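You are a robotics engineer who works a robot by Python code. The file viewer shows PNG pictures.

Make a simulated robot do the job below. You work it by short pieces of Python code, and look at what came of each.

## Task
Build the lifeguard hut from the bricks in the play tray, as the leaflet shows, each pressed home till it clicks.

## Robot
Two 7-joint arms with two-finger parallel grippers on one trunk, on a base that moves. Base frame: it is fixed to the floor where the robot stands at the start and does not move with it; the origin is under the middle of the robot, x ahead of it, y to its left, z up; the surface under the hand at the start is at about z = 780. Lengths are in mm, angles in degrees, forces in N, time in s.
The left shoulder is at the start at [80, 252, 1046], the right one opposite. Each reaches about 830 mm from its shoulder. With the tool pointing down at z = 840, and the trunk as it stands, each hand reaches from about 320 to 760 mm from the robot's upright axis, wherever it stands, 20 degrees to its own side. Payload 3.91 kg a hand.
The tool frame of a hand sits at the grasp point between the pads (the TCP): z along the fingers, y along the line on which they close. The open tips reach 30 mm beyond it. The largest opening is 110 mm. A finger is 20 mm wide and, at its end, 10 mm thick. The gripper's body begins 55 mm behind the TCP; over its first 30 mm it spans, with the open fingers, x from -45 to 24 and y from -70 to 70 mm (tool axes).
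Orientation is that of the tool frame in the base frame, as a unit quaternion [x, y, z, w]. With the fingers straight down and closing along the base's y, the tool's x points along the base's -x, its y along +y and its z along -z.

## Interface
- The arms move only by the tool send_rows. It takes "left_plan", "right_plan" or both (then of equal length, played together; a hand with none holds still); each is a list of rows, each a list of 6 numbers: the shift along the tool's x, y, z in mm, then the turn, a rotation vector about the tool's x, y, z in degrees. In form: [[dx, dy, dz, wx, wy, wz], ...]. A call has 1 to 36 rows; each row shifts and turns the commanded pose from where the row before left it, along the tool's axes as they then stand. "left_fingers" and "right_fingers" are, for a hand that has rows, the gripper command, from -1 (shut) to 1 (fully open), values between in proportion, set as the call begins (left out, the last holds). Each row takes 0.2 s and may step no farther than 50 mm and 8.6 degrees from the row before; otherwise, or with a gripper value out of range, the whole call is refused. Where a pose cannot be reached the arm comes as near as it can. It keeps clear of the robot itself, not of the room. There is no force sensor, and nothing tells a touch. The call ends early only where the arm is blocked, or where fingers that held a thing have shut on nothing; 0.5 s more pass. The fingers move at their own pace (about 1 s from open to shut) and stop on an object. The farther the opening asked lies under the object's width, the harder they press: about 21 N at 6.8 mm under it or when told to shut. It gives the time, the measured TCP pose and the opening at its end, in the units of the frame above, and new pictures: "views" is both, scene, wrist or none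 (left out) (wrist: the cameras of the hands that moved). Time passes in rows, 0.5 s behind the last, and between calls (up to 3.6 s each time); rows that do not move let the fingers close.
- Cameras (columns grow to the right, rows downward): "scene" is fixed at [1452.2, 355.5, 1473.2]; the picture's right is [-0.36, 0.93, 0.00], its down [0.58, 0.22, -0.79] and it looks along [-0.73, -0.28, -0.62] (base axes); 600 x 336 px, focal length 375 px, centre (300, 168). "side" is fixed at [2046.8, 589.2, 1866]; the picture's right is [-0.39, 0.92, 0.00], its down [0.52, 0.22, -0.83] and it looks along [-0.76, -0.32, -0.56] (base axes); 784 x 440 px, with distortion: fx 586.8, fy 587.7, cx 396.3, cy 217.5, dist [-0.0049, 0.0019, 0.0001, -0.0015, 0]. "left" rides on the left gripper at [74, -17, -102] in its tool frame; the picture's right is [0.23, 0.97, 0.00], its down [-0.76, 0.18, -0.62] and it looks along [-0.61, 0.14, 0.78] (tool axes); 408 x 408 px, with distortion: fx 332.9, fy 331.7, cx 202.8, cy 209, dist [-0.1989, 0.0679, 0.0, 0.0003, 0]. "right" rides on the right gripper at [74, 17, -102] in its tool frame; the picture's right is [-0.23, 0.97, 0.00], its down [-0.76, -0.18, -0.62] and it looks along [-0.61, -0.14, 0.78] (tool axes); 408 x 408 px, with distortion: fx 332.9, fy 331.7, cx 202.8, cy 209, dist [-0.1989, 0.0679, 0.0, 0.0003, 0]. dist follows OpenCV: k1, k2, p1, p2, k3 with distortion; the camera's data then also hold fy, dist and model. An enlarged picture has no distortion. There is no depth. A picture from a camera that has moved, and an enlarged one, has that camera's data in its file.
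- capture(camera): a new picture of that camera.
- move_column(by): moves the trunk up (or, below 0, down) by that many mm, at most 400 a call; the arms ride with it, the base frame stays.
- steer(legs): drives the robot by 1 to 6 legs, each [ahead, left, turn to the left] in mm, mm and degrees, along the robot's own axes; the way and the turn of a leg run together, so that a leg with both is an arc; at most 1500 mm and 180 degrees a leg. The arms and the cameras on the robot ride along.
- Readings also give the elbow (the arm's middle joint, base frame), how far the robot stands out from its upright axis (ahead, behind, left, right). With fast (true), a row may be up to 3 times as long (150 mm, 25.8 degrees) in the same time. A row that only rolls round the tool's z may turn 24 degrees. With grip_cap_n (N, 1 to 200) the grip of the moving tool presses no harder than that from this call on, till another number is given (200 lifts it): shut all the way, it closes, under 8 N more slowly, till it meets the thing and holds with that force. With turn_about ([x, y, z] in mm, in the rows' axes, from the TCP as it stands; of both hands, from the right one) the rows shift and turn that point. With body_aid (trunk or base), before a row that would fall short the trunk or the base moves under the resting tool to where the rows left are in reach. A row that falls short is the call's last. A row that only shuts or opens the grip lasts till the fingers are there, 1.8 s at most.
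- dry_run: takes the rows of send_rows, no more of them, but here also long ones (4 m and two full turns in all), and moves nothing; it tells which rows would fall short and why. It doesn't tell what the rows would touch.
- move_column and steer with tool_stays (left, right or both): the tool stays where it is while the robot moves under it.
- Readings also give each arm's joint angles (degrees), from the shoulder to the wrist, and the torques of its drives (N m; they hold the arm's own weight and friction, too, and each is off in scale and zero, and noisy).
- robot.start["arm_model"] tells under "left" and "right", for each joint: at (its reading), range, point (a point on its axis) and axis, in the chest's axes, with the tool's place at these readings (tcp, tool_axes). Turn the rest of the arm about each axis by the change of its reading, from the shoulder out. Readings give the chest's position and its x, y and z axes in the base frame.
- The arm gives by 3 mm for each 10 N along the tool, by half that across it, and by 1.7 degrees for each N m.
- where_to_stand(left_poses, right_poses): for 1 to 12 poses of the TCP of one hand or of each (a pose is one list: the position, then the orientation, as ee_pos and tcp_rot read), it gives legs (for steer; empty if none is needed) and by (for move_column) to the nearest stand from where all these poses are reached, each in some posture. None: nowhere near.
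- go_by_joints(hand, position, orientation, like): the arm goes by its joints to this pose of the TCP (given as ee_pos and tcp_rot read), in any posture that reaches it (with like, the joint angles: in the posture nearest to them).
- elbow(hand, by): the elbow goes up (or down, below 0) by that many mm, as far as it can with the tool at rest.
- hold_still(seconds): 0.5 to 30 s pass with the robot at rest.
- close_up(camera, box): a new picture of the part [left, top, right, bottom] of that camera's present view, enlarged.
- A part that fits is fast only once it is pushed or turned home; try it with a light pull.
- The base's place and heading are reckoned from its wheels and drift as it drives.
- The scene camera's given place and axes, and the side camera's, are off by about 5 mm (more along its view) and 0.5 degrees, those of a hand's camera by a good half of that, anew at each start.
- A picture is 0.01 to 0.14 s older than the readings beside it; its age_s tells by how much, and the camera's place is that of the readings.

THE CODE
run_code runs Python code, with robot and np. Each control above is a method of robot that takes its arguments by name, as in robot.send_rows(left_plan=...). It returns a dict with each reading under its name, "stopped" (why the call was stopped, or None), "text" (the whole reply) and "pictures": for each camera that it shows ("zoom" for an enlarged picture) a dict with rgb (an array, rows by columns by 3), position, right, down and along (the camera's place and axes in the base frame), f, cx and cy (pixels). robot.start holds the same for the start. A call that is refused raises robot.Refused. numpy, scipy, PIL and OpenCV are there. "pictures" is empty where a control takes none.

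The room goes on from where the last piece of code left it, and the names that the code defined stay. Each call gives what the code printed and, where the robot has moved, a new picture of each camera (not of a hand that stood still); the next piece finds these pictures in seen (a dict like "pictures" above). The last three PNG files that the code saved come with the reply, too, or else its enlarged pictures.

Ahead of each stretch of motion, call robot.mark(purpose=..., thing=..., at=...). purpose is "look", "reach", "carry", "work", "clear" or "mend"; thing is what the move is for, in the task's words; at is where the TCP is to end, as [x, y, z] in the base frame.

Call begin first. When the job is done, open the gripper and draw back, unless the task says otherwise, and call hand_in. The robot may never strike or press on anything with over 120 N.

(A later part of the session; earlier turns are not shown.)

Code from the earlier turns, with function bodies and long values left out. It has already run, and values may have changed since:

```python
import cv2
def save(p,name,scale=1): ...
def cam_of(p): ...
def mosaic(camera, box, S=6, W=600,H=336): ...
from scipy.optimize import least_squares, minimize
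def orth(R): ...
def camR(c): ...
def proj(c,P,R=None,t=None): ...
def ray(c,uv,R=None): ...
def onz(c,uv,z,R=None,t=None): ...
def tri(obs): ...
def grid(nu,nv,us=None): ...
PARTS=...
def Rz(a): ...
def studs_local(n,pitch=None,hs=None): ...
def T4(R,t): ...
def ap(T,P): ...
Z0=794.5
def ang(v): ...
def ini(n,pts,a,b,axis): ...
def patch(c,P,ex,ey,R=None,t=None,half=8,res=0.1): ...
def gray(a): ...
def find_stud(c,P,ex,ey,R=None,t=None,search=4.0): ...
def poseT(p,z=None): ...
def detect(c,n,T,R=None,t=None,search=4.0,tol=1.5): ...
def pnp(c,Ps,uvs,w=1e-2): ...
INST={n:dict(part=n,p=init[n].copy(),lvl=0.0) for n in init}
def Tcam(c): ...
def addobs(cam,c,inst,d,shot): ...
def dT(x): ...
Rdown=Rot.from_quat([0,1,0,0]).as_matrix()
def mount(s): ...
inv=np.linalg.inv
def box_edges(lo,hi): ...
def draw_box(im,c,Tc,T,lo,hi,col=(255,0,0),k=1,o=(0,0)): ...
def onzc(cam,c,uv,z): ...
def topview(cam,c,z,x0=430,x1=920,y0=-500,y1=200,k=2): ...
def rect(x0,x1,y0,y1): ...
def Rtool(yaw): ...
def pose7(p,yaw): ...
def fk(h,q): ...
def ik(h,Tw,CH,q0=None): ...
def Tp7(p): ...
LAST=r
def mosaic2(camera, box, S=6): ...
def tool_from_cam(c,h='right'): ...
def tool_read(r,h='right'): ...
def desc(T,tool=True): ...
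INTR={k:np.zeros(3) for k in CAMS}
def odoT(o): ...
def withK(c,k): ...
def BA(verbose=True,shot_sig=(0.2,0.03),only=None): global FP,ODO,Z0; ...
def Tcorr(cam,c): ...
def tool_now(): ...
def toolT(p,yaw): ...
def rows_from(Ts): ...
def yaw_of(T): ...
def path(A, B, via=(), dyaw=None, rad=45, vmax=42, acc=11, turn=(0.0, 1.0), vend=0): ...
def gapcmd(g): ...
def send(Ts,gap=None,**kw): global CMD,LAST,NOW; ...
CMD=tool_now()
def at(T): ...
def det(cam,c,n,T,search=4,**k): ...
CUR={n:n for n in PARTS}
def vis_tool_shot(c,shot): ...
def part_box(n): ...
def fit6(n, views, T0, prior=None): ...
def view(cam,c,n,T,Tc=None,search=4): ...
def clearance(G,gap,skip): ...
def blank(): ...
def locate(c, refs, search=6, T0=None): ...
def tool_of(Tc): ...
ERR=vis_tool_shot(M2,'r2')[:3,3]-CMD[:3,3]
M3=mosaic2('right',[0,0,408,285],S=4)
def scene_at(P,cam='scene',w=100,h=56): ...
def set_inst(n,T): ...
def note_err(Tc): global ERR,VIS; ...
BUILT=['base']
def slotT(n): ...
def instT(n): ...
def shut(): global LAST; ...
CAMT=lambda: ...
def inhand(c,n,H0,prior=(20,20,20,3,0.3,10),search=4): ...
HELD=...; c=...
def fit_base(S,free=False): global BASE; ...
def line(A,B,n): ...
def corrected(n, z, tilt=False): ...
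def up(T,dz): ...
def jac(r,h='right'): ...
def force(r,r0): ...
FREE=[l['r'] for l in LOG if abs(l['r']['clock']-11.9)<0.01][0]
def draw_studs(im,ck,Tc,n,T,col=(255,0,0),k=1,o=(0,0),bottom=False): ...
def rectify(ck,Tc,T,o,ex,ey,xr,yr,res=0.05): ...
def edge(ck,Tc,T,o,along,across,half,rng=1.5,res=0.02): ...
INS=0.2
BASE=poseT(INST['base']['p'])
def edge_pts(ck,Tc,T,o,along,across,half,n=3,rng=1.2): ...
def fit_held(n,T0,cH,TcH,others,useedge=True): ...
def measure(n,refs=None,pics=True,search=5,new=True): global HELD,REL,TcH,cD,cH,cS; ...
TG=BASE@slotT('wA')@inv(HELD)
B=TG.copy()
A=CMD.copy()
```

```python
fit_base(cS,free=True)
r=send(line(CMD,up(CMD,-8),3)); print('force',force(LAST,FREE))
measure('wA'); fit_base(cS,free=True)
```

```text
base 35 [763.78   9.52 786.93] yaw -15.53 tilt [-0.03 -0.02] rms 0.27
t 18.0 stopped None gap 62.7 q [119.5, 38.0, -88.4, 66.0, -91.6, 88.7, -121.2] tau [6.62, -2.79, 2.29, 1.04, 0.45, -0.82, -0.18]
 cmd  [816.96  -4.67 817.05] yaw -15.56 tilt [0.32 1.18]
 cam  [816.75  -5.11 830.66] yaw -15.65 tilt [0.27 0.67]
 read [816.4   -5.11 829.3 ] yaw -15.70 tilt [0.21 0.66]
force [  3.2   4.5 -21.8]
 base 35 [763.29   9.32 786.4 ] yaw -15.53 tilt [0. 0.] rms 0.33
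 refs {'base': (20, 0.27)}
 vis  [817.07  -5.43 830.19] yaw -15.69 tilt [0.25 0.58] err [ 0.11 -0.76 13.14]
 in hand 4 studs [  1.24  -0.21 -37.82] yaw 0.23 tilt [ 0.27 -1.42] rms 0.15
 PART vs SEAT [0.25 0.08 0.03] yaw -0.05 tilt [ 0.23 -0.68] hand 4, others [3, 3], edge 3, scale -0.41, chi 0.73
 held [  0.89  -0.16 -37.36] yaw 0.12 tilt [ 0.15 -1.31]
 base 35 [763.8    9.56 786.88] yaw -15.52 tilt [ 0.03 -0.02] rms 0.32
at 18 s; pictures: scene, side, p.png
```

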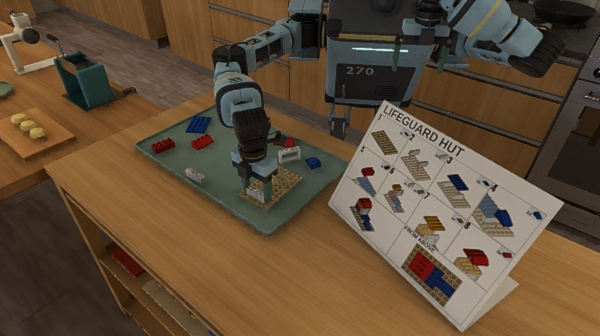

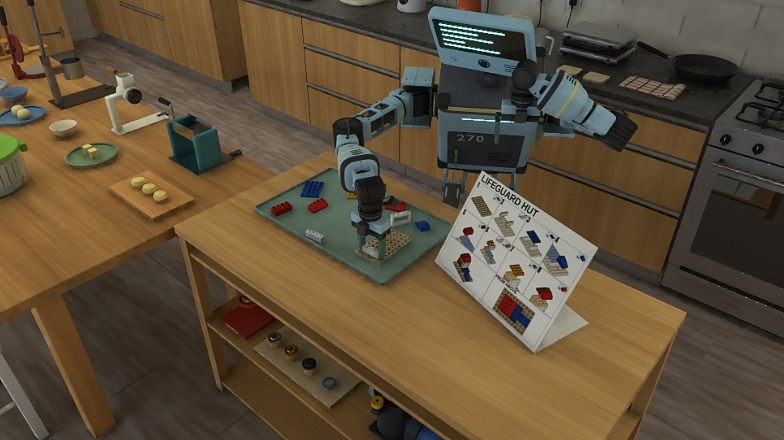

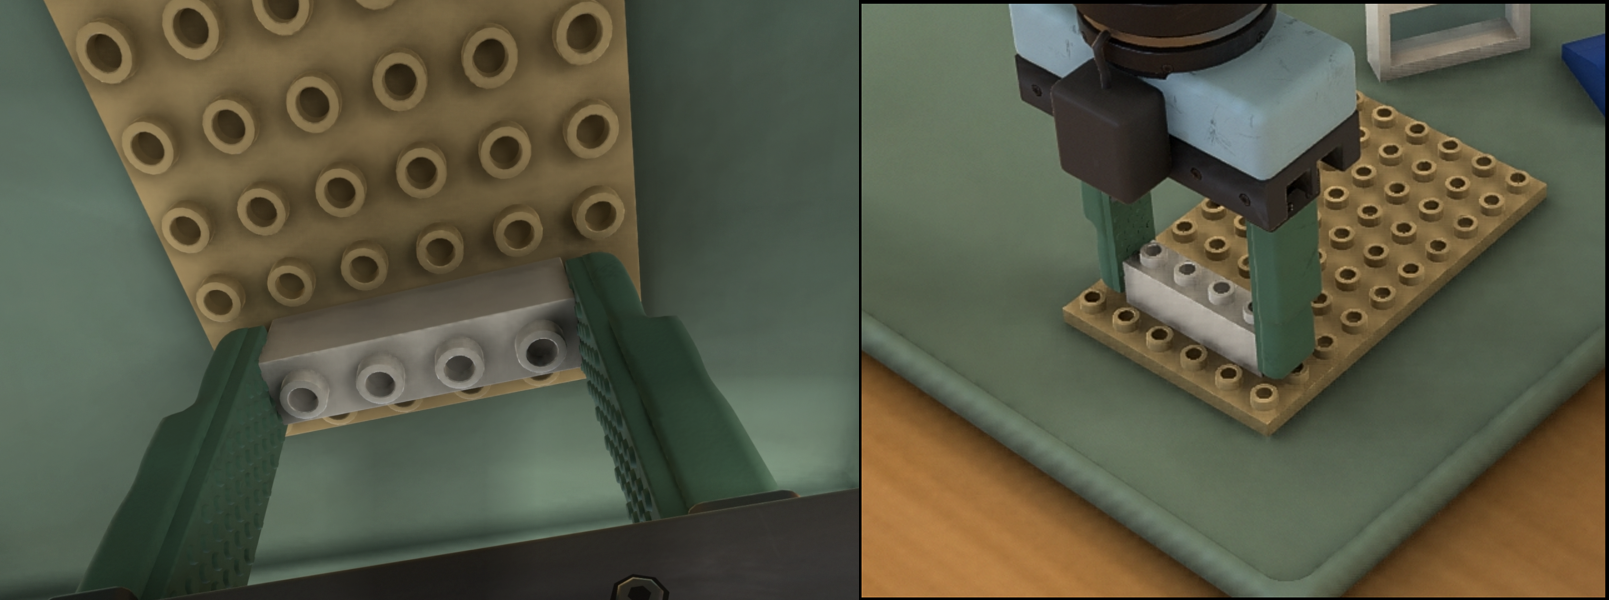

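```python
robot.mark(purpose='work',thing='first white 1x4 brick: light pull to check it',at=at(up(VIS,2)))
B=CMD.copy(); B[2,3]=VIS[2,3]+3.0
r=send(line(CMD,B,4)); print('force',force(LAST,FREE))
def pull_check(n):
    global cH,cS
    cH=mosaic2('right',[0,0,408,285],S=4); kH=withK(cH,INTR['right'])
    # camera against the built parts, wherever they now are
    Tc=TcH
    for it in range(2):
        D={m:detect(kH,m,instT(m),Tc[:3,:3],Tc[:3,3],search=4,tol=2.5) for m in BUILT}; D={m:d for m,d in D.items() if d}
        Ps=np.concatenate([ap(instT(m),studs_local(m)[list(d)]) for m,d in D.items()]); uv=np.concatenate([[v['uv'] for v in d.values()] for d in D.values()])
        f=lambda x:np.r_[(proj(kH,Ps,(TcH@dT(x))[:3,:3],(TcH@dT(x))[:3,3])-uv).ravel()/0.3,x/3]
        s=least_squares(f,np.zeros(6)); s=least_squares(f,s.x,loss='cauchy',f_scale=3.0); Tc=TcH@dT(s.x)
    print(' part vs seat under pull',desc(inv(BASE@slotT(n))@tool_of(Tc)@HELD,False),len(Ps)); inhand(cH,n,HELD)
    P=(BASE@slotT(n))[:3,3]; cS=scene_at(P*0.7+BASE[:3,3]*0.3,h=80); B=fit_base(cS,free=True)
    print(' base corners lifted by',(ap(B,rect(-80,80,-48,48))[:,2]-Z0).round(2))
    a=cv2.resize(np.clip(cH['rgb']*1.25,0,255).astype(np.uint8),(859,600),interpolation=cv2.INTER_AREA); b=cv2.resize(np.clip(cS['rgb']*1.4,0,255).astype(np.uint8),(750,600),interpolation=cv2.INTER_CUBIC)
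    save(np.hstack([a,b]),'p.png')
pull_check('wA')
```

```text
t 19.2 stopped None gap 62.7 q [119.9, 38.1, -88.3, 66.5, -91.4, 89.3, -120.8] tau [18.59, -0.24, 7.69, 0.37, 0.26, 0.02, -0.18]
 cmd  [816.96  -4.67 833.19] yaw -15.56 tilt [0.32 1.18]
 cam  [816.67  -4.88 832.85] yaw -15.65 tilt [0.17 1.  ]
 read [815.61  -4.31 833.3 ] yaw -15.70 tilt [0.16 1.13]
force [ 1.4 -0.2  0.4]
 part vs seat under pull [0.25 0.06 0.04] yaw -0.04 tilt [ 0.22 -0.7 ] 20
 in hand 4 studs [  1.23  -0.23 -37.86] yaw 0.18 tilt [ 0.19 -1.31] rms 0.12
 base 34 [763.18  10.73 789.35] yaw -15.48 tilt [-0.01  0.28] rms 0.23
 base corners lifted by [3.4  2.65 2.51 3.25]
at 19 s; pictures: scene, side, p.png
```

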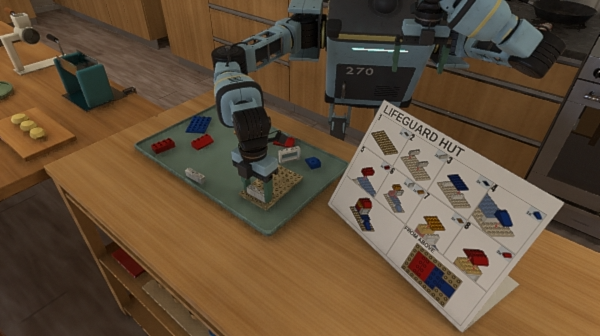

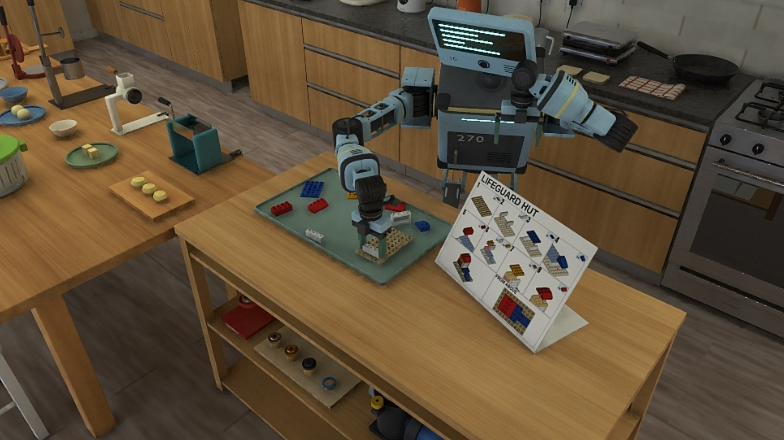

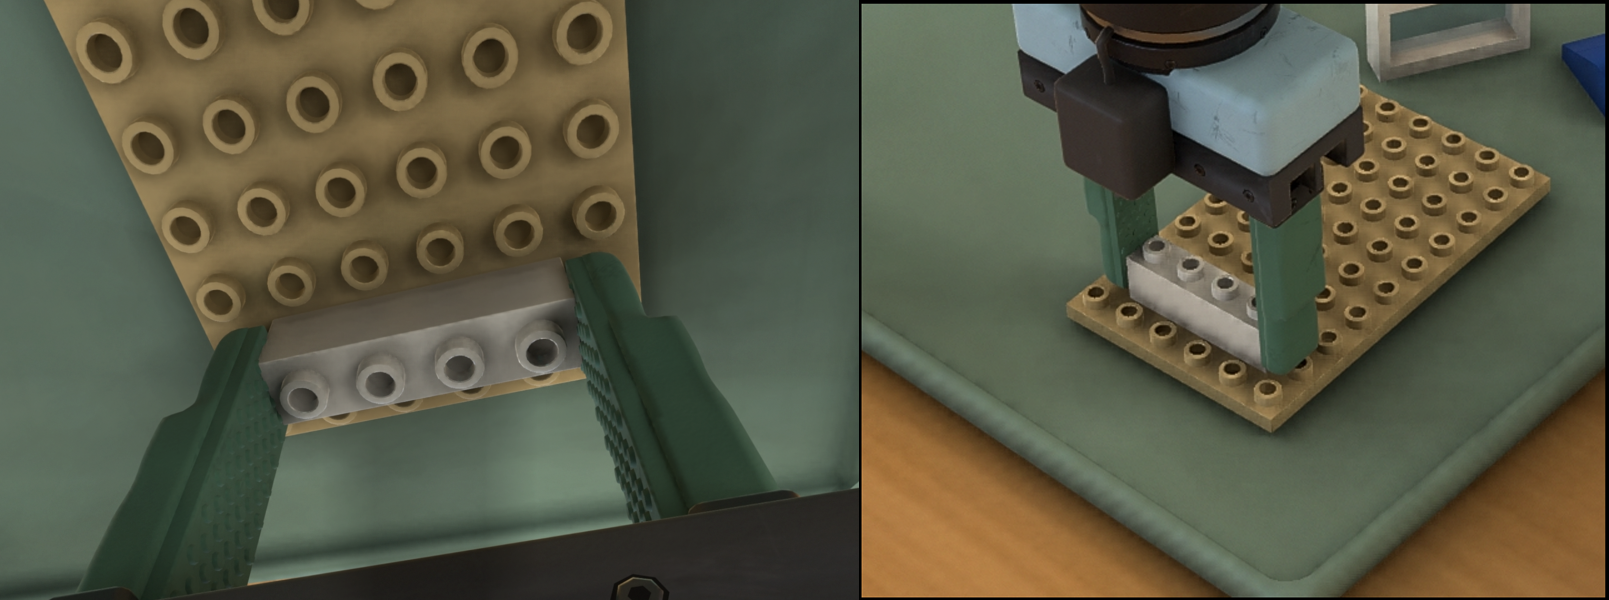

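```python
def release(n,dz,gap=80,thing=''):
    global LAST
    robot.mark(purpose='clear',thing=thing,at=at(up(CMD,dz)))
    if dz: send(line(CMD,up(CMD,dz),1))
    LAST=robot.send_rows(right_plan=[[0,0,0,0,0,0]],right_fingers=gapcmd(gap)); print('gap',LAST['right_finger_gap'],LAST['stopped'])
    if n not in BUILT: BUILT.append(n)
def graspT(n,tip,flip=False,dx=0):
    T=instT(n); p=ap(T,[dx,0,tip+30])[0]; return toolT(p,ang(T[:3,0])+(180 if flip else 0))
def loose(): return [n for n in PARTS if n not in BUILT]
def check_loose(n):
    S=scene_at(instT(n)[:3,3]+[0,0,10]); v=view('scene',S,n,instT(n))
    print(' scene sees',n,len(v[2]),np.mean([d['off'] for d in v[2].values()],0).round(2) if v[2] else None); return S
def look_in(n,refs):
    global cH,TcH
    S=check_loose(n); cH=mosaic2('right',[0,0,408,285],S=4); TcH=locate(cH,refs); note_err(TcH)
    print(' part in tool',desc(T4(Rdown,[0,0,0])@inv(VIS)@instT(n),False))
    a=cv2.resize(np.clip(cH['rgb']*1.25,0,255).astype(np.uint8),(722,504),interpolation=cv2.INTER_AREA); b=cv2.resize(np.clip(S['rgb']*1.4,0,255).astype(np.uint8),(900,504),interpolation=cv2.INTER_CUBIC)
    save(np.hstack([a,b]),'p.png')
release('wA',-2.7,thing='first white 1x4 brick')
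G=graspT('wB',9.0); Hh=up(G,21)
robot.mark(purpose='reach',thing='second white 1x4 brick',at=at(G))
r=send(path(CMD,Hh,via=[CMD[:3,3]+[0,0,50],Hh[:3,3]+[0,0,28]],rad=25,turn=(0.1,0.9)))
look_in('wB',['wB'])
```

```text
t 19.7 stopped None gap 62.7 q [119.6, 38.1, -88.3, 66.4, -91.5, 89.0, -120.9] tau [18.12, 0.52, 7.7, 0.93, 0.28, -0.13, -0.19]
 cmd  [816.96  -4.67 830.49] yaw -15.56 tilt [0.32 1.18]
 cam  [815.75  -2.99 830.24] yaw -15.59 tilt [0.12 1.04]
 read [815.2   -5.11 829.9 ] yaw -15.70 tilt [0.16 1.13]
gap 79.5 None
t 22.8 stopped None gap 79.5 q [120.9, 59.6, -88.1, 69.3, -91.0, 89.6, -140.6] tau [14.72, 1.19, 7.5, 0.81, 0.1, -0.12, -0.17]
 cmd  [ 808.34 -202.9   846.4 ] yaw -14.48 tilt [-0. -0.]
 cam  [ 807.33 -202.74  844.44] yaw -14.61 tilt [-0.01  0.15]
 read [ 806.79 -202.77  846.  ] yaw -14.77 tilt [0.03 0.23]
 scene sees wB 3 [-0.03  0.07]
 refs {'wB': (4, 0.14)}
 vis  [ 808.08 -201.98  846.35] yaw -14.58 tilt [-0.03  0.14] err [-0.25  0.92 -0.05]
 part in tool [  0.61  -0.76 -59.95] yaw 0.10 tilt [ 0.06 -0.13]
at 23 s; pictures: scene, right, side, p.png
```

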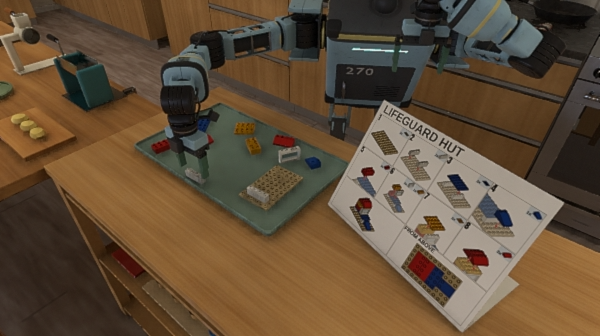

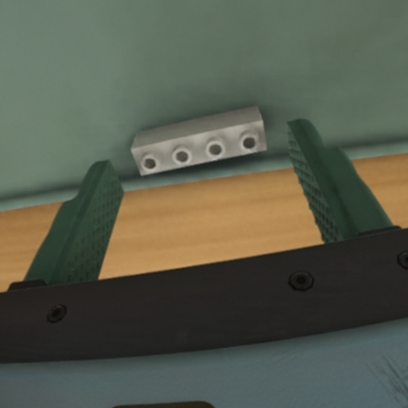

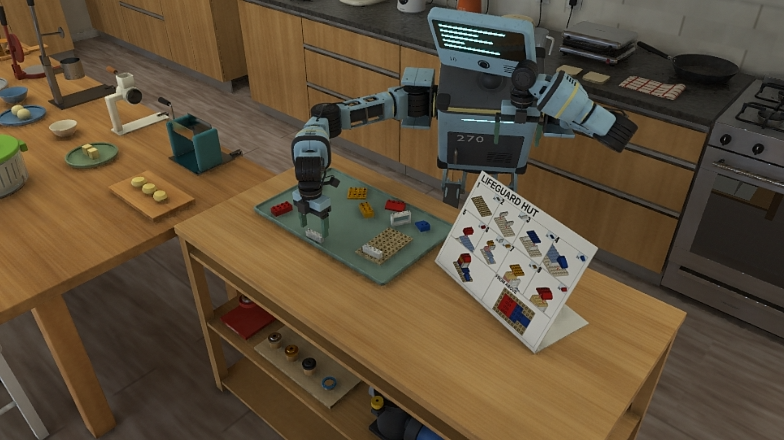

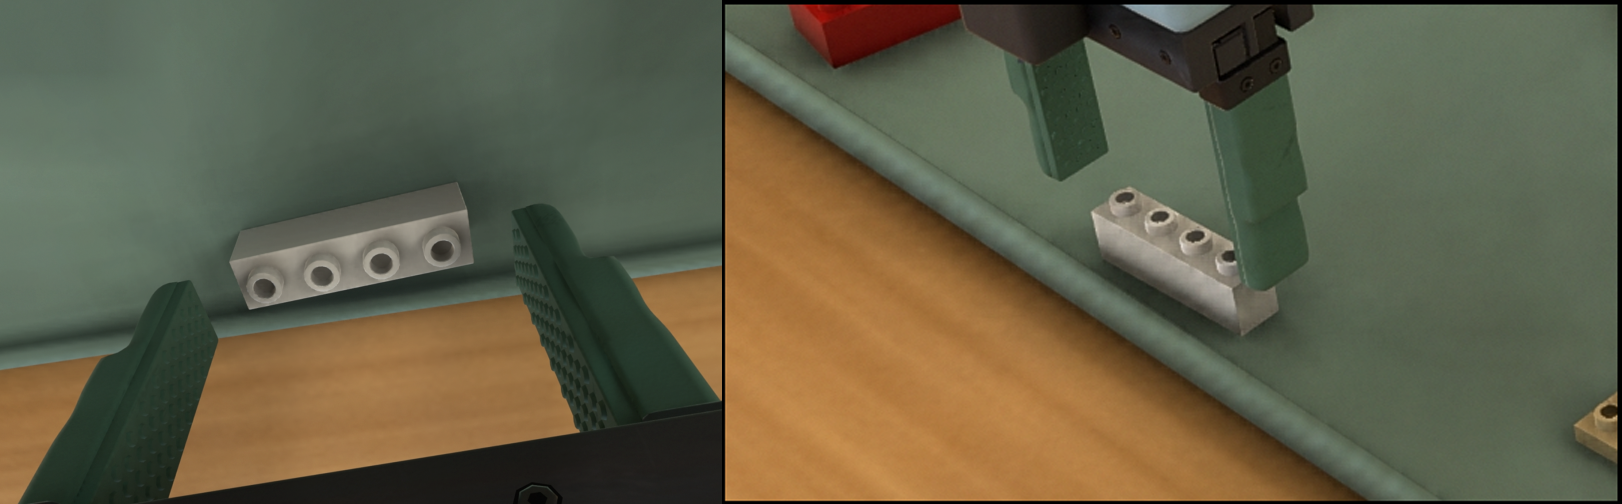

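```python
def fit_base(S,free=False):
    global BASE
    ck=withK(S,INTR['scene']); Tc=Tcorr('scene',S)
    d=detect(ck,'base',BASE,Tc[:3,:3],Tc[:3,3],search=5,tol=2.5); L=studs_local('base')[list(d)]; uv=np.array([v['uv'] for v in d.values()])
    B0=poseT([BASE[0,3],BASE[1,3],ang(BASE[:3,0])])
    sg=np.array([50,50,5,3,3,30]) if free else np.array([50,50,1e-3,1e-3,1e-3,30])
    for it in range(2):
        f=lambda x:np.r_[(proj(ck,ap(B0@dT(x),L),Tc[:3,:3],Tc[:3,3])-uv).ravel()/0.1,x/sg]
        s=least_squares(f,np.zeros(6),loss='soft_l1',f_scale=2.0,x_scale='jac'); B=B0@dT(s.x)
        ok=np.linalg.norm(s.fun[:-6].reshape(-1,2),axis=1)<4
        if it==0: L,uv=L[ok],uv[ok]
    print(' base',len(L),desc(B,False),'rms',round(float(np.sqrt(np.mean(s.fun[:-6]**2))*0.1),2))
    if not free: BASE=B
    return B
def survey():
    S=scene_at(BASE[:3,3]+[0,0,30],h=90); fit_base(S)
    for n in BUILT[1:]:
        v=view('scene',S,n,instT(n),search=2)
        if v[2]: print('  built',n,len(v[2]),np.median([d['off'] for d in v[2].values()],0).round(2))
    return S
def grip(n,G,thing):
    global HELD
    robot.mark(purpose='reach',thing=thing,at=at(G))
    B=G.copy(); B[:3,3]-=ERR*np.array([0.8,0.8,0.8])
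    H0=inv(G)@instT(n)
    send(path(CMD,B)); r=shut()
    c=mosaic2('right',[60,40,340,280],S=4); HELD=inhand(c,n,H0); return r['right_finger_gap']
def carry(n,thing,lift,drop,hover=8,flip_to=None,dyaw=None,rad=35,bias=(0.5,-0.3,-0.5),turn=(0.08,0.9)):
    global TG,FREE
    TG=BASE@slotT(n)@inv(HELD); print('target',desc(TG))
    Hh=toolT(TG[:3,3]+[0,0,hover]-np.array(bias),yaw_of(TG))
    Ts=path(CMD,Hh,via=[CMD[:3,3]+[0,0,lift],Hh[:3,3]+[0,0,drop]],rad=rad,dyaw=dyaw,turn=turn)
    dr=robot.dry_run(right_plan=rows_from(Ts))['text']; print(len(Ts),dr); assert dr.startswith('every row')
    robot.mark(purpose='carry',thing=thing,at=at(TG))
    FREE=send(Ts)
S=survey()
g=grip('wB',G,'second white 1x4 brick')
if 58<g<66:
    carry('wB','second white 1x4 brick',45,32,rad=25); measure('wB',refs=['base'])
```

```text
base 50 [762.97  10.65 786.4 ] yaw -15.41 tilt [0. 0.] rms 0.08
  built wA 4 [ 0.03 -0.02]
t 23.9 stopped None gap 79.5 q [118.7, 59.3, -88.3, 68.4, -91.3, 87.3, -141.1] tau [14.51, 1.78, 7.6, 0.99, 0.17, -0.12, -0.16]
 cmd  [ 808.54 -203.64  825.44] yaw -14.48 tilt [0. 0.]
 cam  [ 809.1  -203.71  825.41] yaw -14.65 tilt [0.04 0.14]
 read [ 807.88 -204.47  825.2 ] yaw -14.77 tilt [-0.08  0.24]
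t 24.8 gap 62.4 None
 in hand 4 studs [ -0.95  -0.37 -39.64] yaw -0.09 tilt [-0.12  0.  ] rms 0.04
target [740.82  17.05 832.44] yaw -15.32 tilt [ 0.12 -0.03]
13 every row is in reach
t 27.5 stopped None gap 62.4 q [120.6, 45.0, -88.8, 90.0, -91.9, 89.6, -104.7] tau [16.31, 0.17, 8.27, 0.74, 0.12, -0.09, -0.17]
 cmd  [740.32  17.35 840.94] yaw -15.32 tilt [0. 0.]
 cam  [740.22  19.02 840.91] yaw -15.08 tilt [-0.15  0.07]
 read [739.63  20.28 840.3 ] yaw -15.23 tilt [-0.1   0.13]
 base 33 [762.98  10.63 786.4 ] yaw -15.42 tilt [0. 0.] rms 0.11
 refs {'base': (32, 0.24)}
 vis  [741.02  18.87 840.32] yaw -15.08 tilt [-0.15  0.06] err [ 0.69  1.52 -0.63]
 in hand 4 studs [ -1.02  -0.25 -39.52] yaw 0.23 tilt [0.2 0. ] rms 0.14
 PART vs SEAT [-0.66  1.82  8.75] yaw 0.45 tilt [-0.11 -0.48] hand 4, others [3, 3], edge 3, scale -0.64, chi 1.04
 held [ -1.28  -0.18 -38.77] yaw 0.11 tilt [ 0.04 -0.5 ]
at 28 s; pictures: scene, right, side, p.png
```

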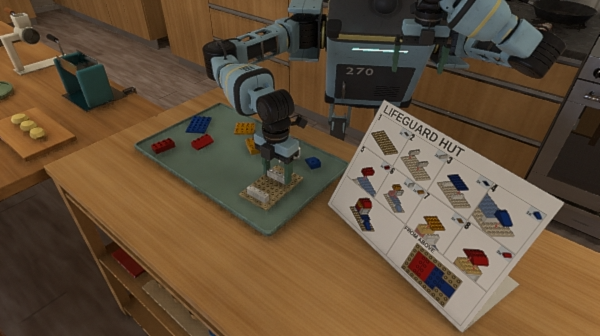

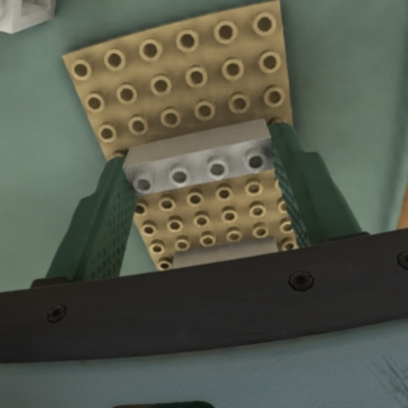

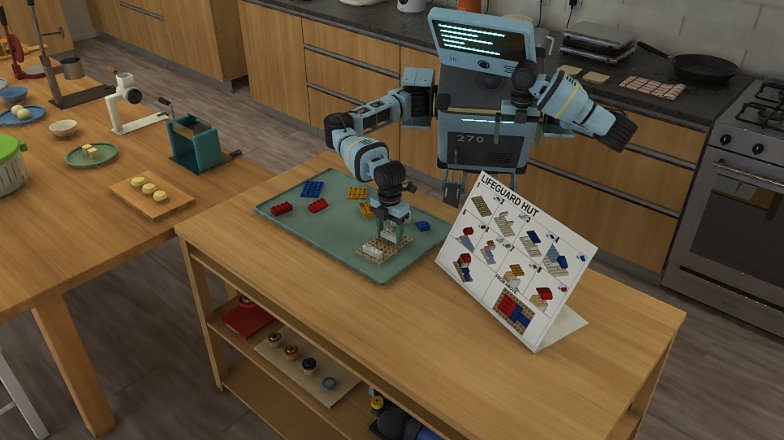

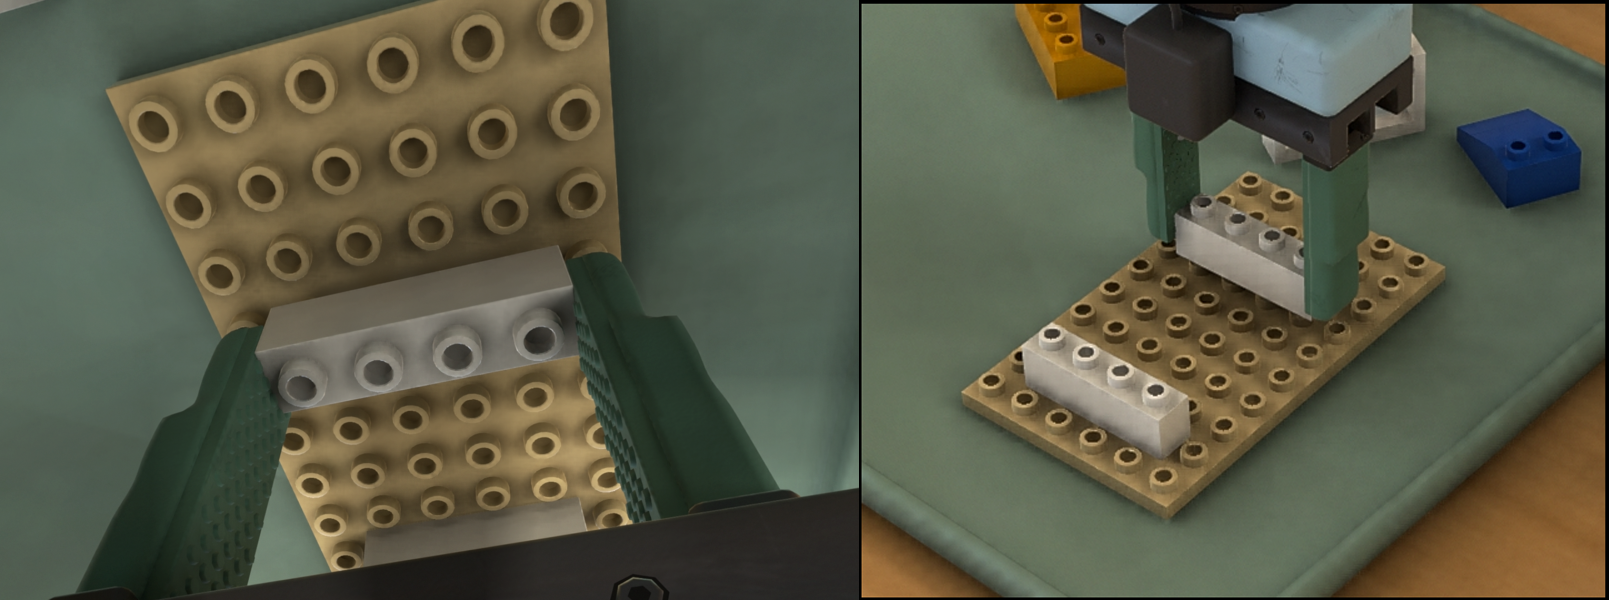

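```python
INS=0.42
def approach(n,z,gain=1.0,rows=3,refs=None,tilt=False):
    B=corrected(n,z,tilt); B[:2,3]=CMD[:2,3]+gain*(B[:2,3]-CMD[:2,3])
    r=send(line(CMD,B,rows)); print('force',force(LAST,FREE)); measure(n,refs=refs)
measure('wB',refs=['base'],new=False)
approach('wB',6.0,0.85,refs=['base'])
```

```text
base 33 [762.98  10.63 786.4 ] yaw -15.42 tilt [0. 0.] rms 0.11
 refs {'base': (32, 0.24)}
 vis  [741.02  18.87 840.32] yaw -15.08 tilt [-0.15  0.06] err [ 0.69  1.52 -0.63]
 in hand 4 studs [ -0.81  -0.26 -39.53] yaw 0.20 tilt [ 0.17 -0.5 ] rms 0.14
 PART vs SEAT [-0.91  1.81  8.75] yaw 0.44 tilt [-0.12  0.12] hand 4, others [3, 3], edge 3, scale -0.63, chi 1.02
 held [ -1.53  -0.18 -38.77] yaw 0.11 tilt [0.04 0.1 ]
t 28.4 stopped None gap 62.4 q [120.3, 45.4, -88.8, 90.1, -92.0, 89.4, -104.5] tau [15.85, 0.54, 8.43, 0.48, 0.17, -0.13, -0.2]
 cmd  [740.65  15.65 838.19] yaw -15.77 tilt [-0. -0.]
 cam  [741.    16.04 838.15] yaw -15.51 tilt [-0.19  0.15]
 read [741.71  16.37 837.3 ] yaw -15.70 tilt [-0.21  0.15]
force [ 0.4 -0.4 -0.6]
 base 36 [762.98  10.63 786.4 ] yaw -15.42 tilt [0. 0.] rms 0.11
 refs {'base': (32, 0.25)}
 vis  [741.22  16.19 838.  ] yaw -15.56 tilt [-0.12  0.06] err [ 0.57  0.54 -0.19]
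 in hand 4 studs [ -1.06  -0.21 -39.52] yaw 0.27 tilt [0.29 0.1 ] rms 0.14
 PART vs SEAT [-0.01 -0.63  6.48] yaw -0.09 tilt [-0.09  0.02] hand 4, others [3, 3], edge 3, scale -0.73, chi 2.07
 held [ -1.55  -0.12 -38.72] yaw 0.05 tilt [ 0.05 -0.  ]
at 28 s; pictures: scene, side, p.png
```

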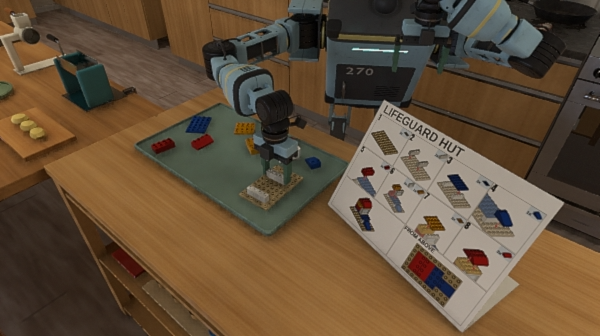

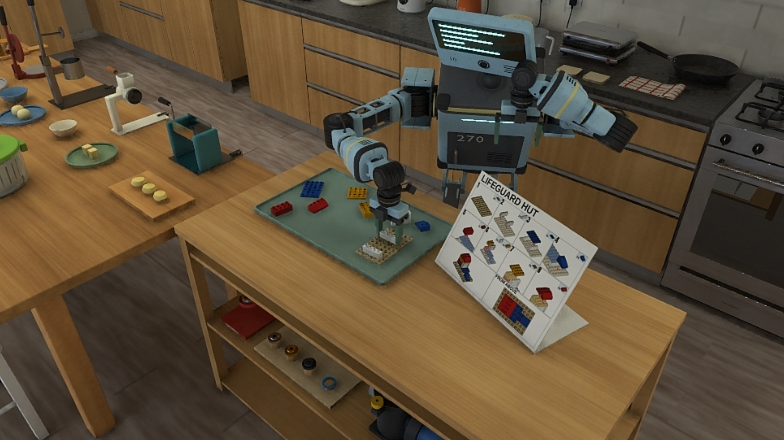

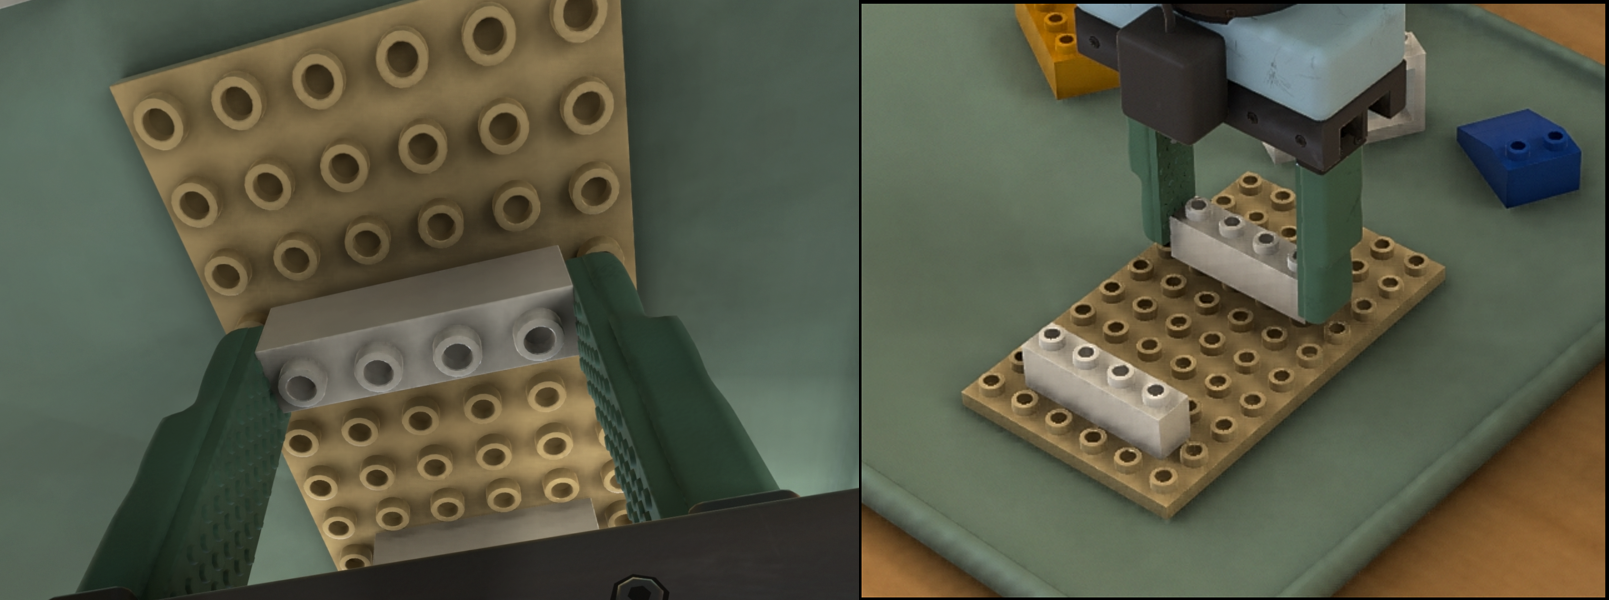

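```python
approach('wB',4.6,0.75,rows=2,refs=['base'])
```

```text
t 29.0 stopped None gap 62.4 q [120.1, 45.4, -88.9, 90.1, -92.2, 89.2, -104.5] tau [15.52, 0.58, 8.13, 1.23, 0.18, -0.1, -0.17]
 cmd  [740.79  16.11 836.31] yaw -15.68 tilt [-0. -0.]
 cam  [741.33  16.14 835.31] yaw -15.61 tilt [-0.29 -0.02]
 read [741.01  15.58 836.7 ] yaw -15.70 tilt [-0.21  0.15]
force [-1.5 -0.7 -0.5]
 base 35 [762.98  10.63 786.4 ] yaw -15.42 tilt [0. 0.] rms 0.11
 refs {'base': (32, 0.24)}
 vis  [741.24  16.02 835.98] yaw -15.59 tilt [-0.12  0.04] err [ 0.45 -0.09 -0.33]
 in hand 4 studs [ -1.02  -0.23 -39.53] yaw 0.25 tilt [ 0.25 -0.  ] rms 0.13
 PART vs SEAT [ 0.1  -0.85  4.37] yaw -0.07 tilt [-0.08  0.13] hand 4, others [3, 3], edge 3, scale -0.62, chi 0.83
 held [ -1.51  -0.18 -38.81] yaw 0.10 tilt [0.05 0.12]
at 29 s; pictures: scene, side, p.png
```

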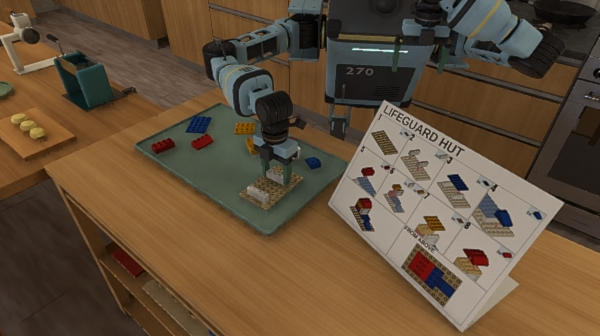

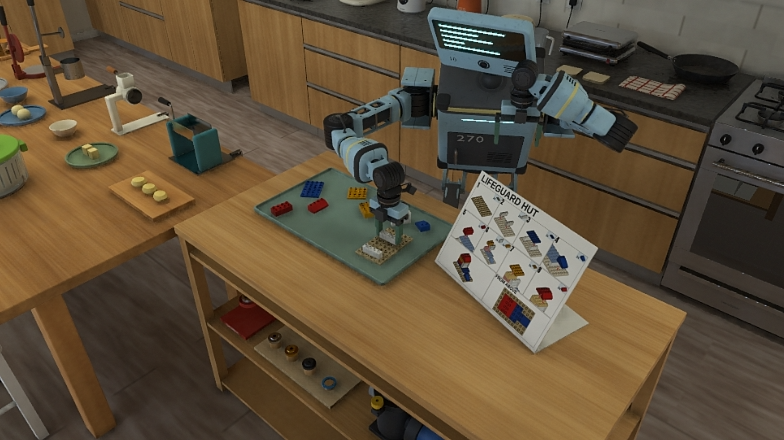

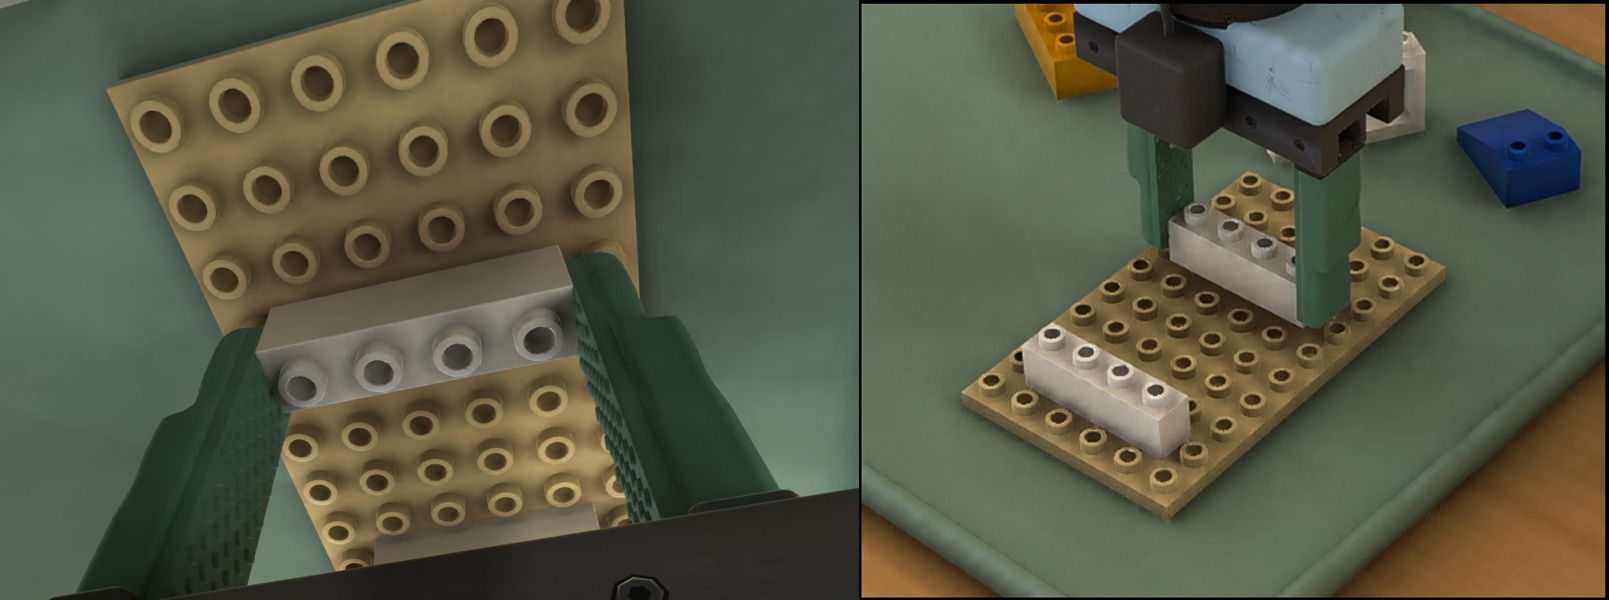

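```python
approach('wB',3.4,1.0,rows=2,refs=['base'])
```

```text
t 29.5 stopped None gap 62.4 q [120.1, 45.3, -88.9, 90.2, -92.2, 89.1, -104.4] tau [15.61, -0.76, 7.68, 0.89, 0.2, -0.02, -0.22]
 cmd  [740.92  16.96 835.34] yaw -15.61 tilt [-0. -0.]
 cam  [740.45  16.23 835.16] yaw -15.65 tilt [-0.16  0.13]
 read [740.42  16.78 835.3 ] yaw -15.70 tilt [-0.23  0.03]
force [-0.1  1.4 -1.8]
 base 36 [762.66  10.47 786.4 ] yaw -15.33 tilt [-0. -0.] rms 0.1
 refs {'base': (32, 0.25)}
 vis  [740.95  16.66 835.37] yaw -15.59 tilt [-0.09  0.03] err [ 0.03 -0.3   0.03]
 in hand 4 studs [ -1.05  -0.24 -39.55] yaw 0.24 tilt [0.22 0.12] rms 0.14
 PART vs SEAT [-0.11 -0.04  3.81] yaw -0.16 tilt [-0.09  0.14] hand 4, others [3, 3], edge 3, scale -0.66, chi 1.66
 held [ -1.53  -0.22 -38.76] yaw 0.10 tilt [0.   0.14]
at 30 s; pictures: scene, side, p.png
```

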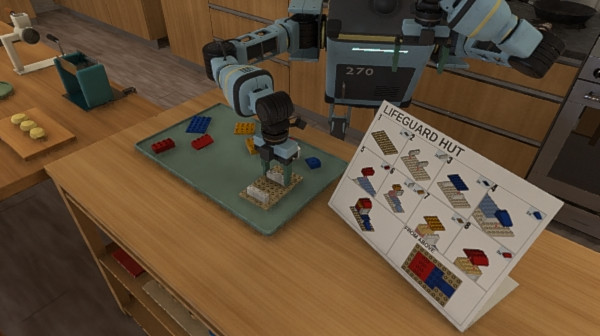

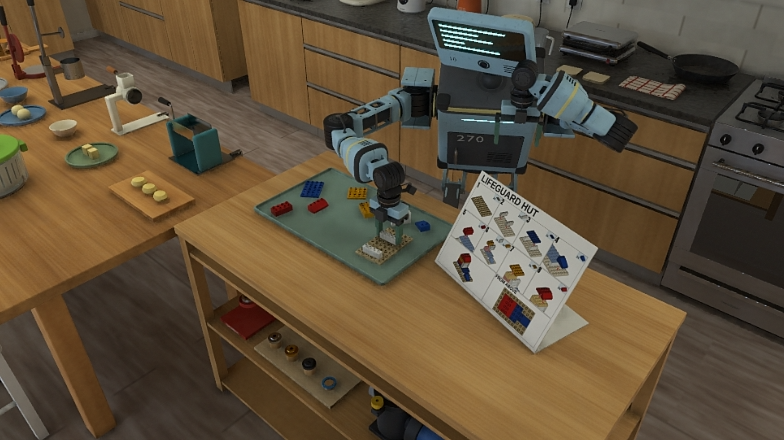

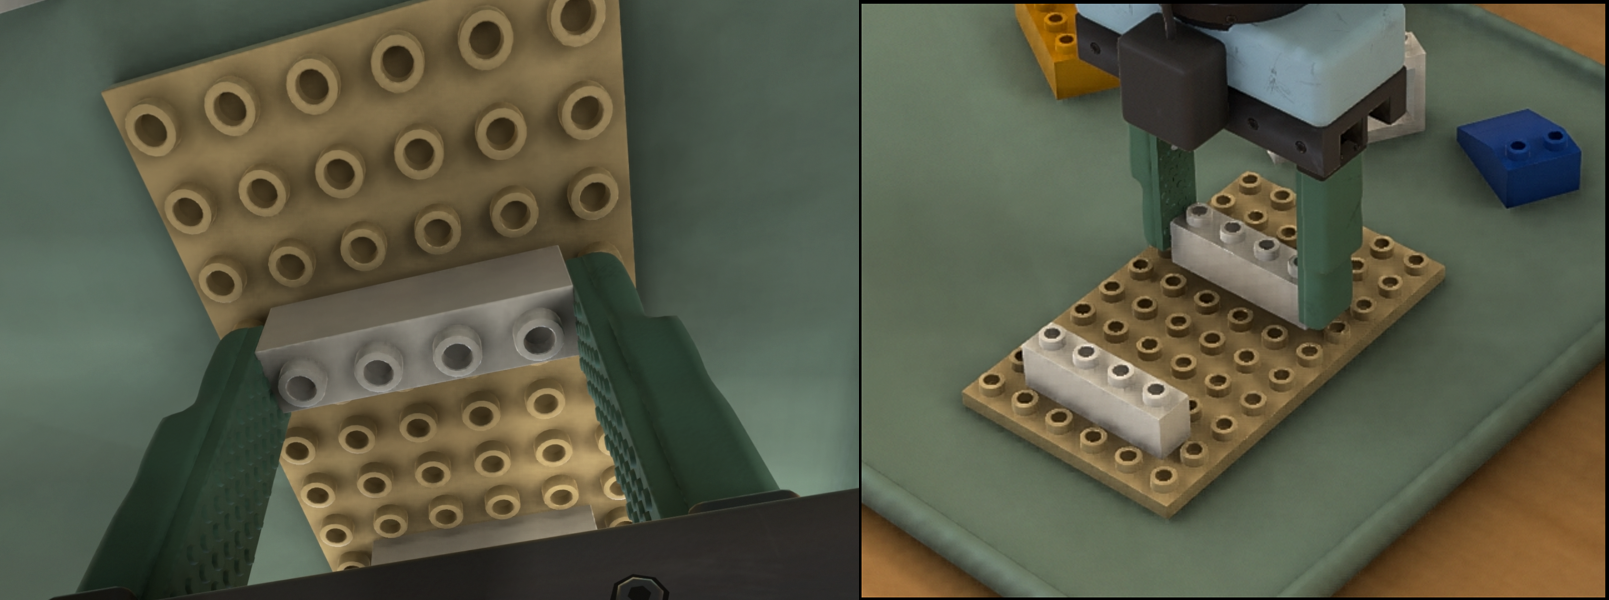

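```python
def press(n,thing,depth,refs=None,steps=None):
    robot.mark(purpose='work',thing=thing+': press home',at=at(BASE@slotT(n)@inv(HELD)))
    zs=steps if steps is not None else np.linspace(0,1,max(3,int(np.ceil(depth/2.8)))+1)**1.15*depth
    send([up(CMD,-z) for z in zs]); print('force',force(LAST,FREE)); measure(n,refs=refs)
press('wB','second white 1x4 brick',15.5,refs=['base'])
```

```text
t 30.9 stopped None gap 62.4 q [119.5, 45.0, -88.9, 89.6, -92.6, 88.8, -104.8] tau [6.79, -1.94, 2.53, 0.27, -0.15, -1.28, -0.14]
 cmd  [740.92  16.96 819.84] yaw -15.61 tilt [-0. -0.]
 cam  [740.99  16.67 831.64] yaw -15.56 tilt [-0.19  0.07]
 read [739.12  16.79 831.  ] yaw -15.58 tilt [-0.34  0.05]
force [  4.5   5.2 -21.5]
 base 35 [762.63  10.59 786.4 ] yaw -15.36 tilt [-0. -0.] rms 0.11
 refs {'base': (32, 0.25)}
 vis  [740.99  16.86 831.64] yaw -15.53 tilt [-0.16  0.04] err [ 0.07 -0.09 11.8 ]
 in hand 4 studs [ -1.04  -0.26 -39.47] yaw 0.18 tilt [0.29 0.14] rms 0.06
 PART vs SEAT [-0.01  0.06  0.04] yaw -0.05 tilt [0.09 0.2 ] hand 4, others [3, 3], edge 1, scale -0.54, chi 0.78
 held [ -1.49  -0.15 -38.8 ] yaw 0.12 tilt [0.26 0.21]
at 31 s; pictures: scene, right, side, p.png
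```

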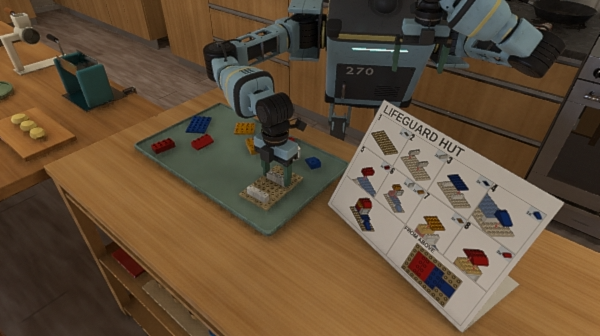

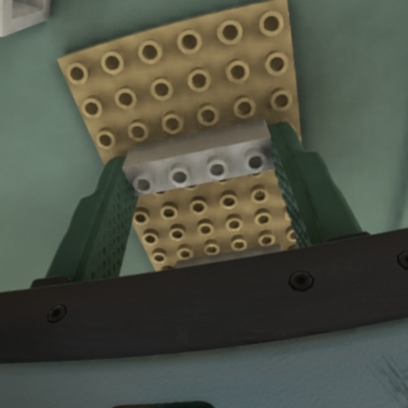

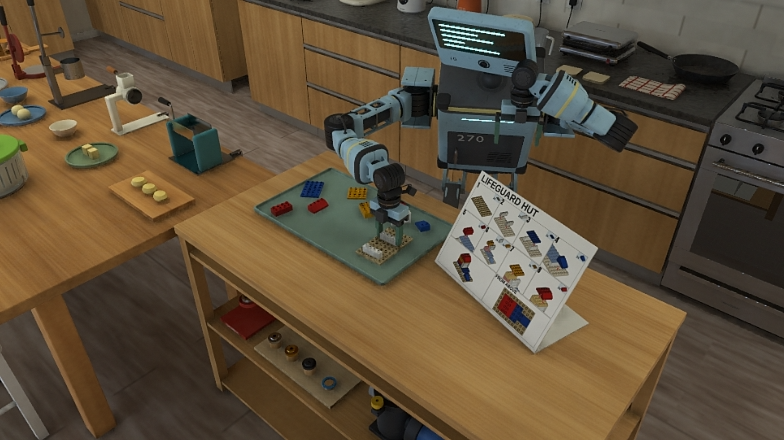

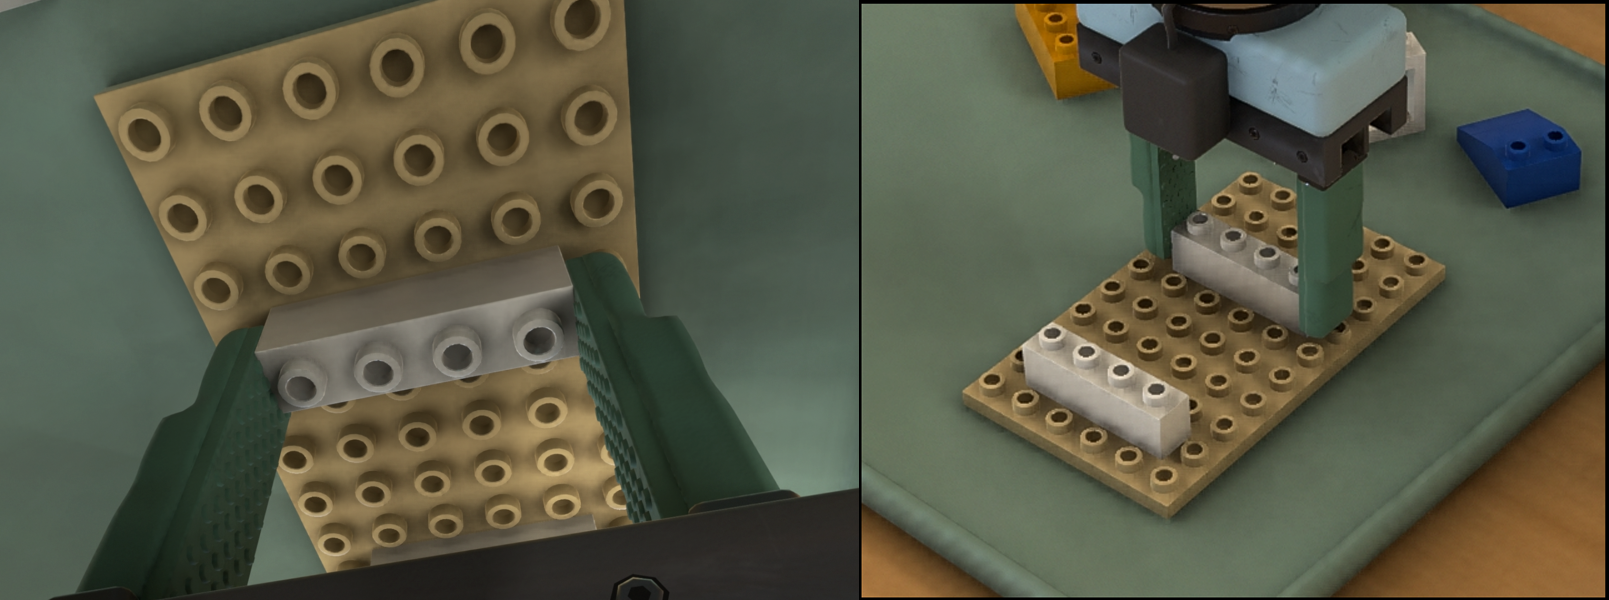

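```python
def pull(n,thing,dz=2.5):
    global SEATZ
    SEATZ=VIS[2,3]
    robot.mark(purpose='work',thing=thing+': light pull to check it',at=at(up(VIS,2)))
    B=CMD.copy(); B[2,3]=VIS[2,3]+dz
    send(line(CMD,B,4)); print('force',force(LAST,FREE)); pull_check(n)
pull('wB','second white 1x4 brick')
for flip,dy in((False,33),(True,-147)):
    G=graspT('bplate',1.0,flip); Hh=up(G,18)
    Ts=path(CMD,Hh,via=[CMD[:3,3]+[0,0,55],Hh[:3,3]+[0,0,45]],rad=30,turn=(0.06,0.94),dyaw=dy)
    print(len(Ts),robot.dry_run(right_plan=rows_from(Ts+[G]))['text'])
```

```text
t 32.1 stopped None gap 62.4 q [119.7, 45.2, -88.6, 90.0, -92.4, 89.1, -104.5] tau [16.39, 0.6, 8.55, 0.91, 0.19, -0.01, -0.2]
 cmd  [740.92  16.96 834.14] yaw -15.61 tilt [-0. -0.]
 cam  [740.24  16.87 834.14] yaw -15.53 tilt [-0.27  0.11]
 read [740.72  17.48 832.7 ] yaw -15.70 tilt [-0.21  0.15]
force [-0.9 -0.8  0.9]
 part vs seat under pull [0.01 0.03 0.  ] yaw -0.04 tilt [0.09 0.2 ] 32
 in hand 4 studs [ -1.09  -0.2  -39.4 ] yaw 0.20 tilt [0.37 0.21] rms 0.08
 base 34 [763.38  11.23 788.19] yaw -15.37 tilt [-0.01  0.07] rms 0.1
 base corners lifted by [1.91 1.73 1.68 1.86]
18 right hand would fall short: row 14 (row 14: joint 7 at its end (1 is at the shoulder); short by 24.0 mm and 1.0 degrees; another posture of the arm reaches the last pose; with body_aid the robot looks for a place from which the rows are in reach)
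26 every row is in reach
at 32 s; pictures: scene, side, p.png
```

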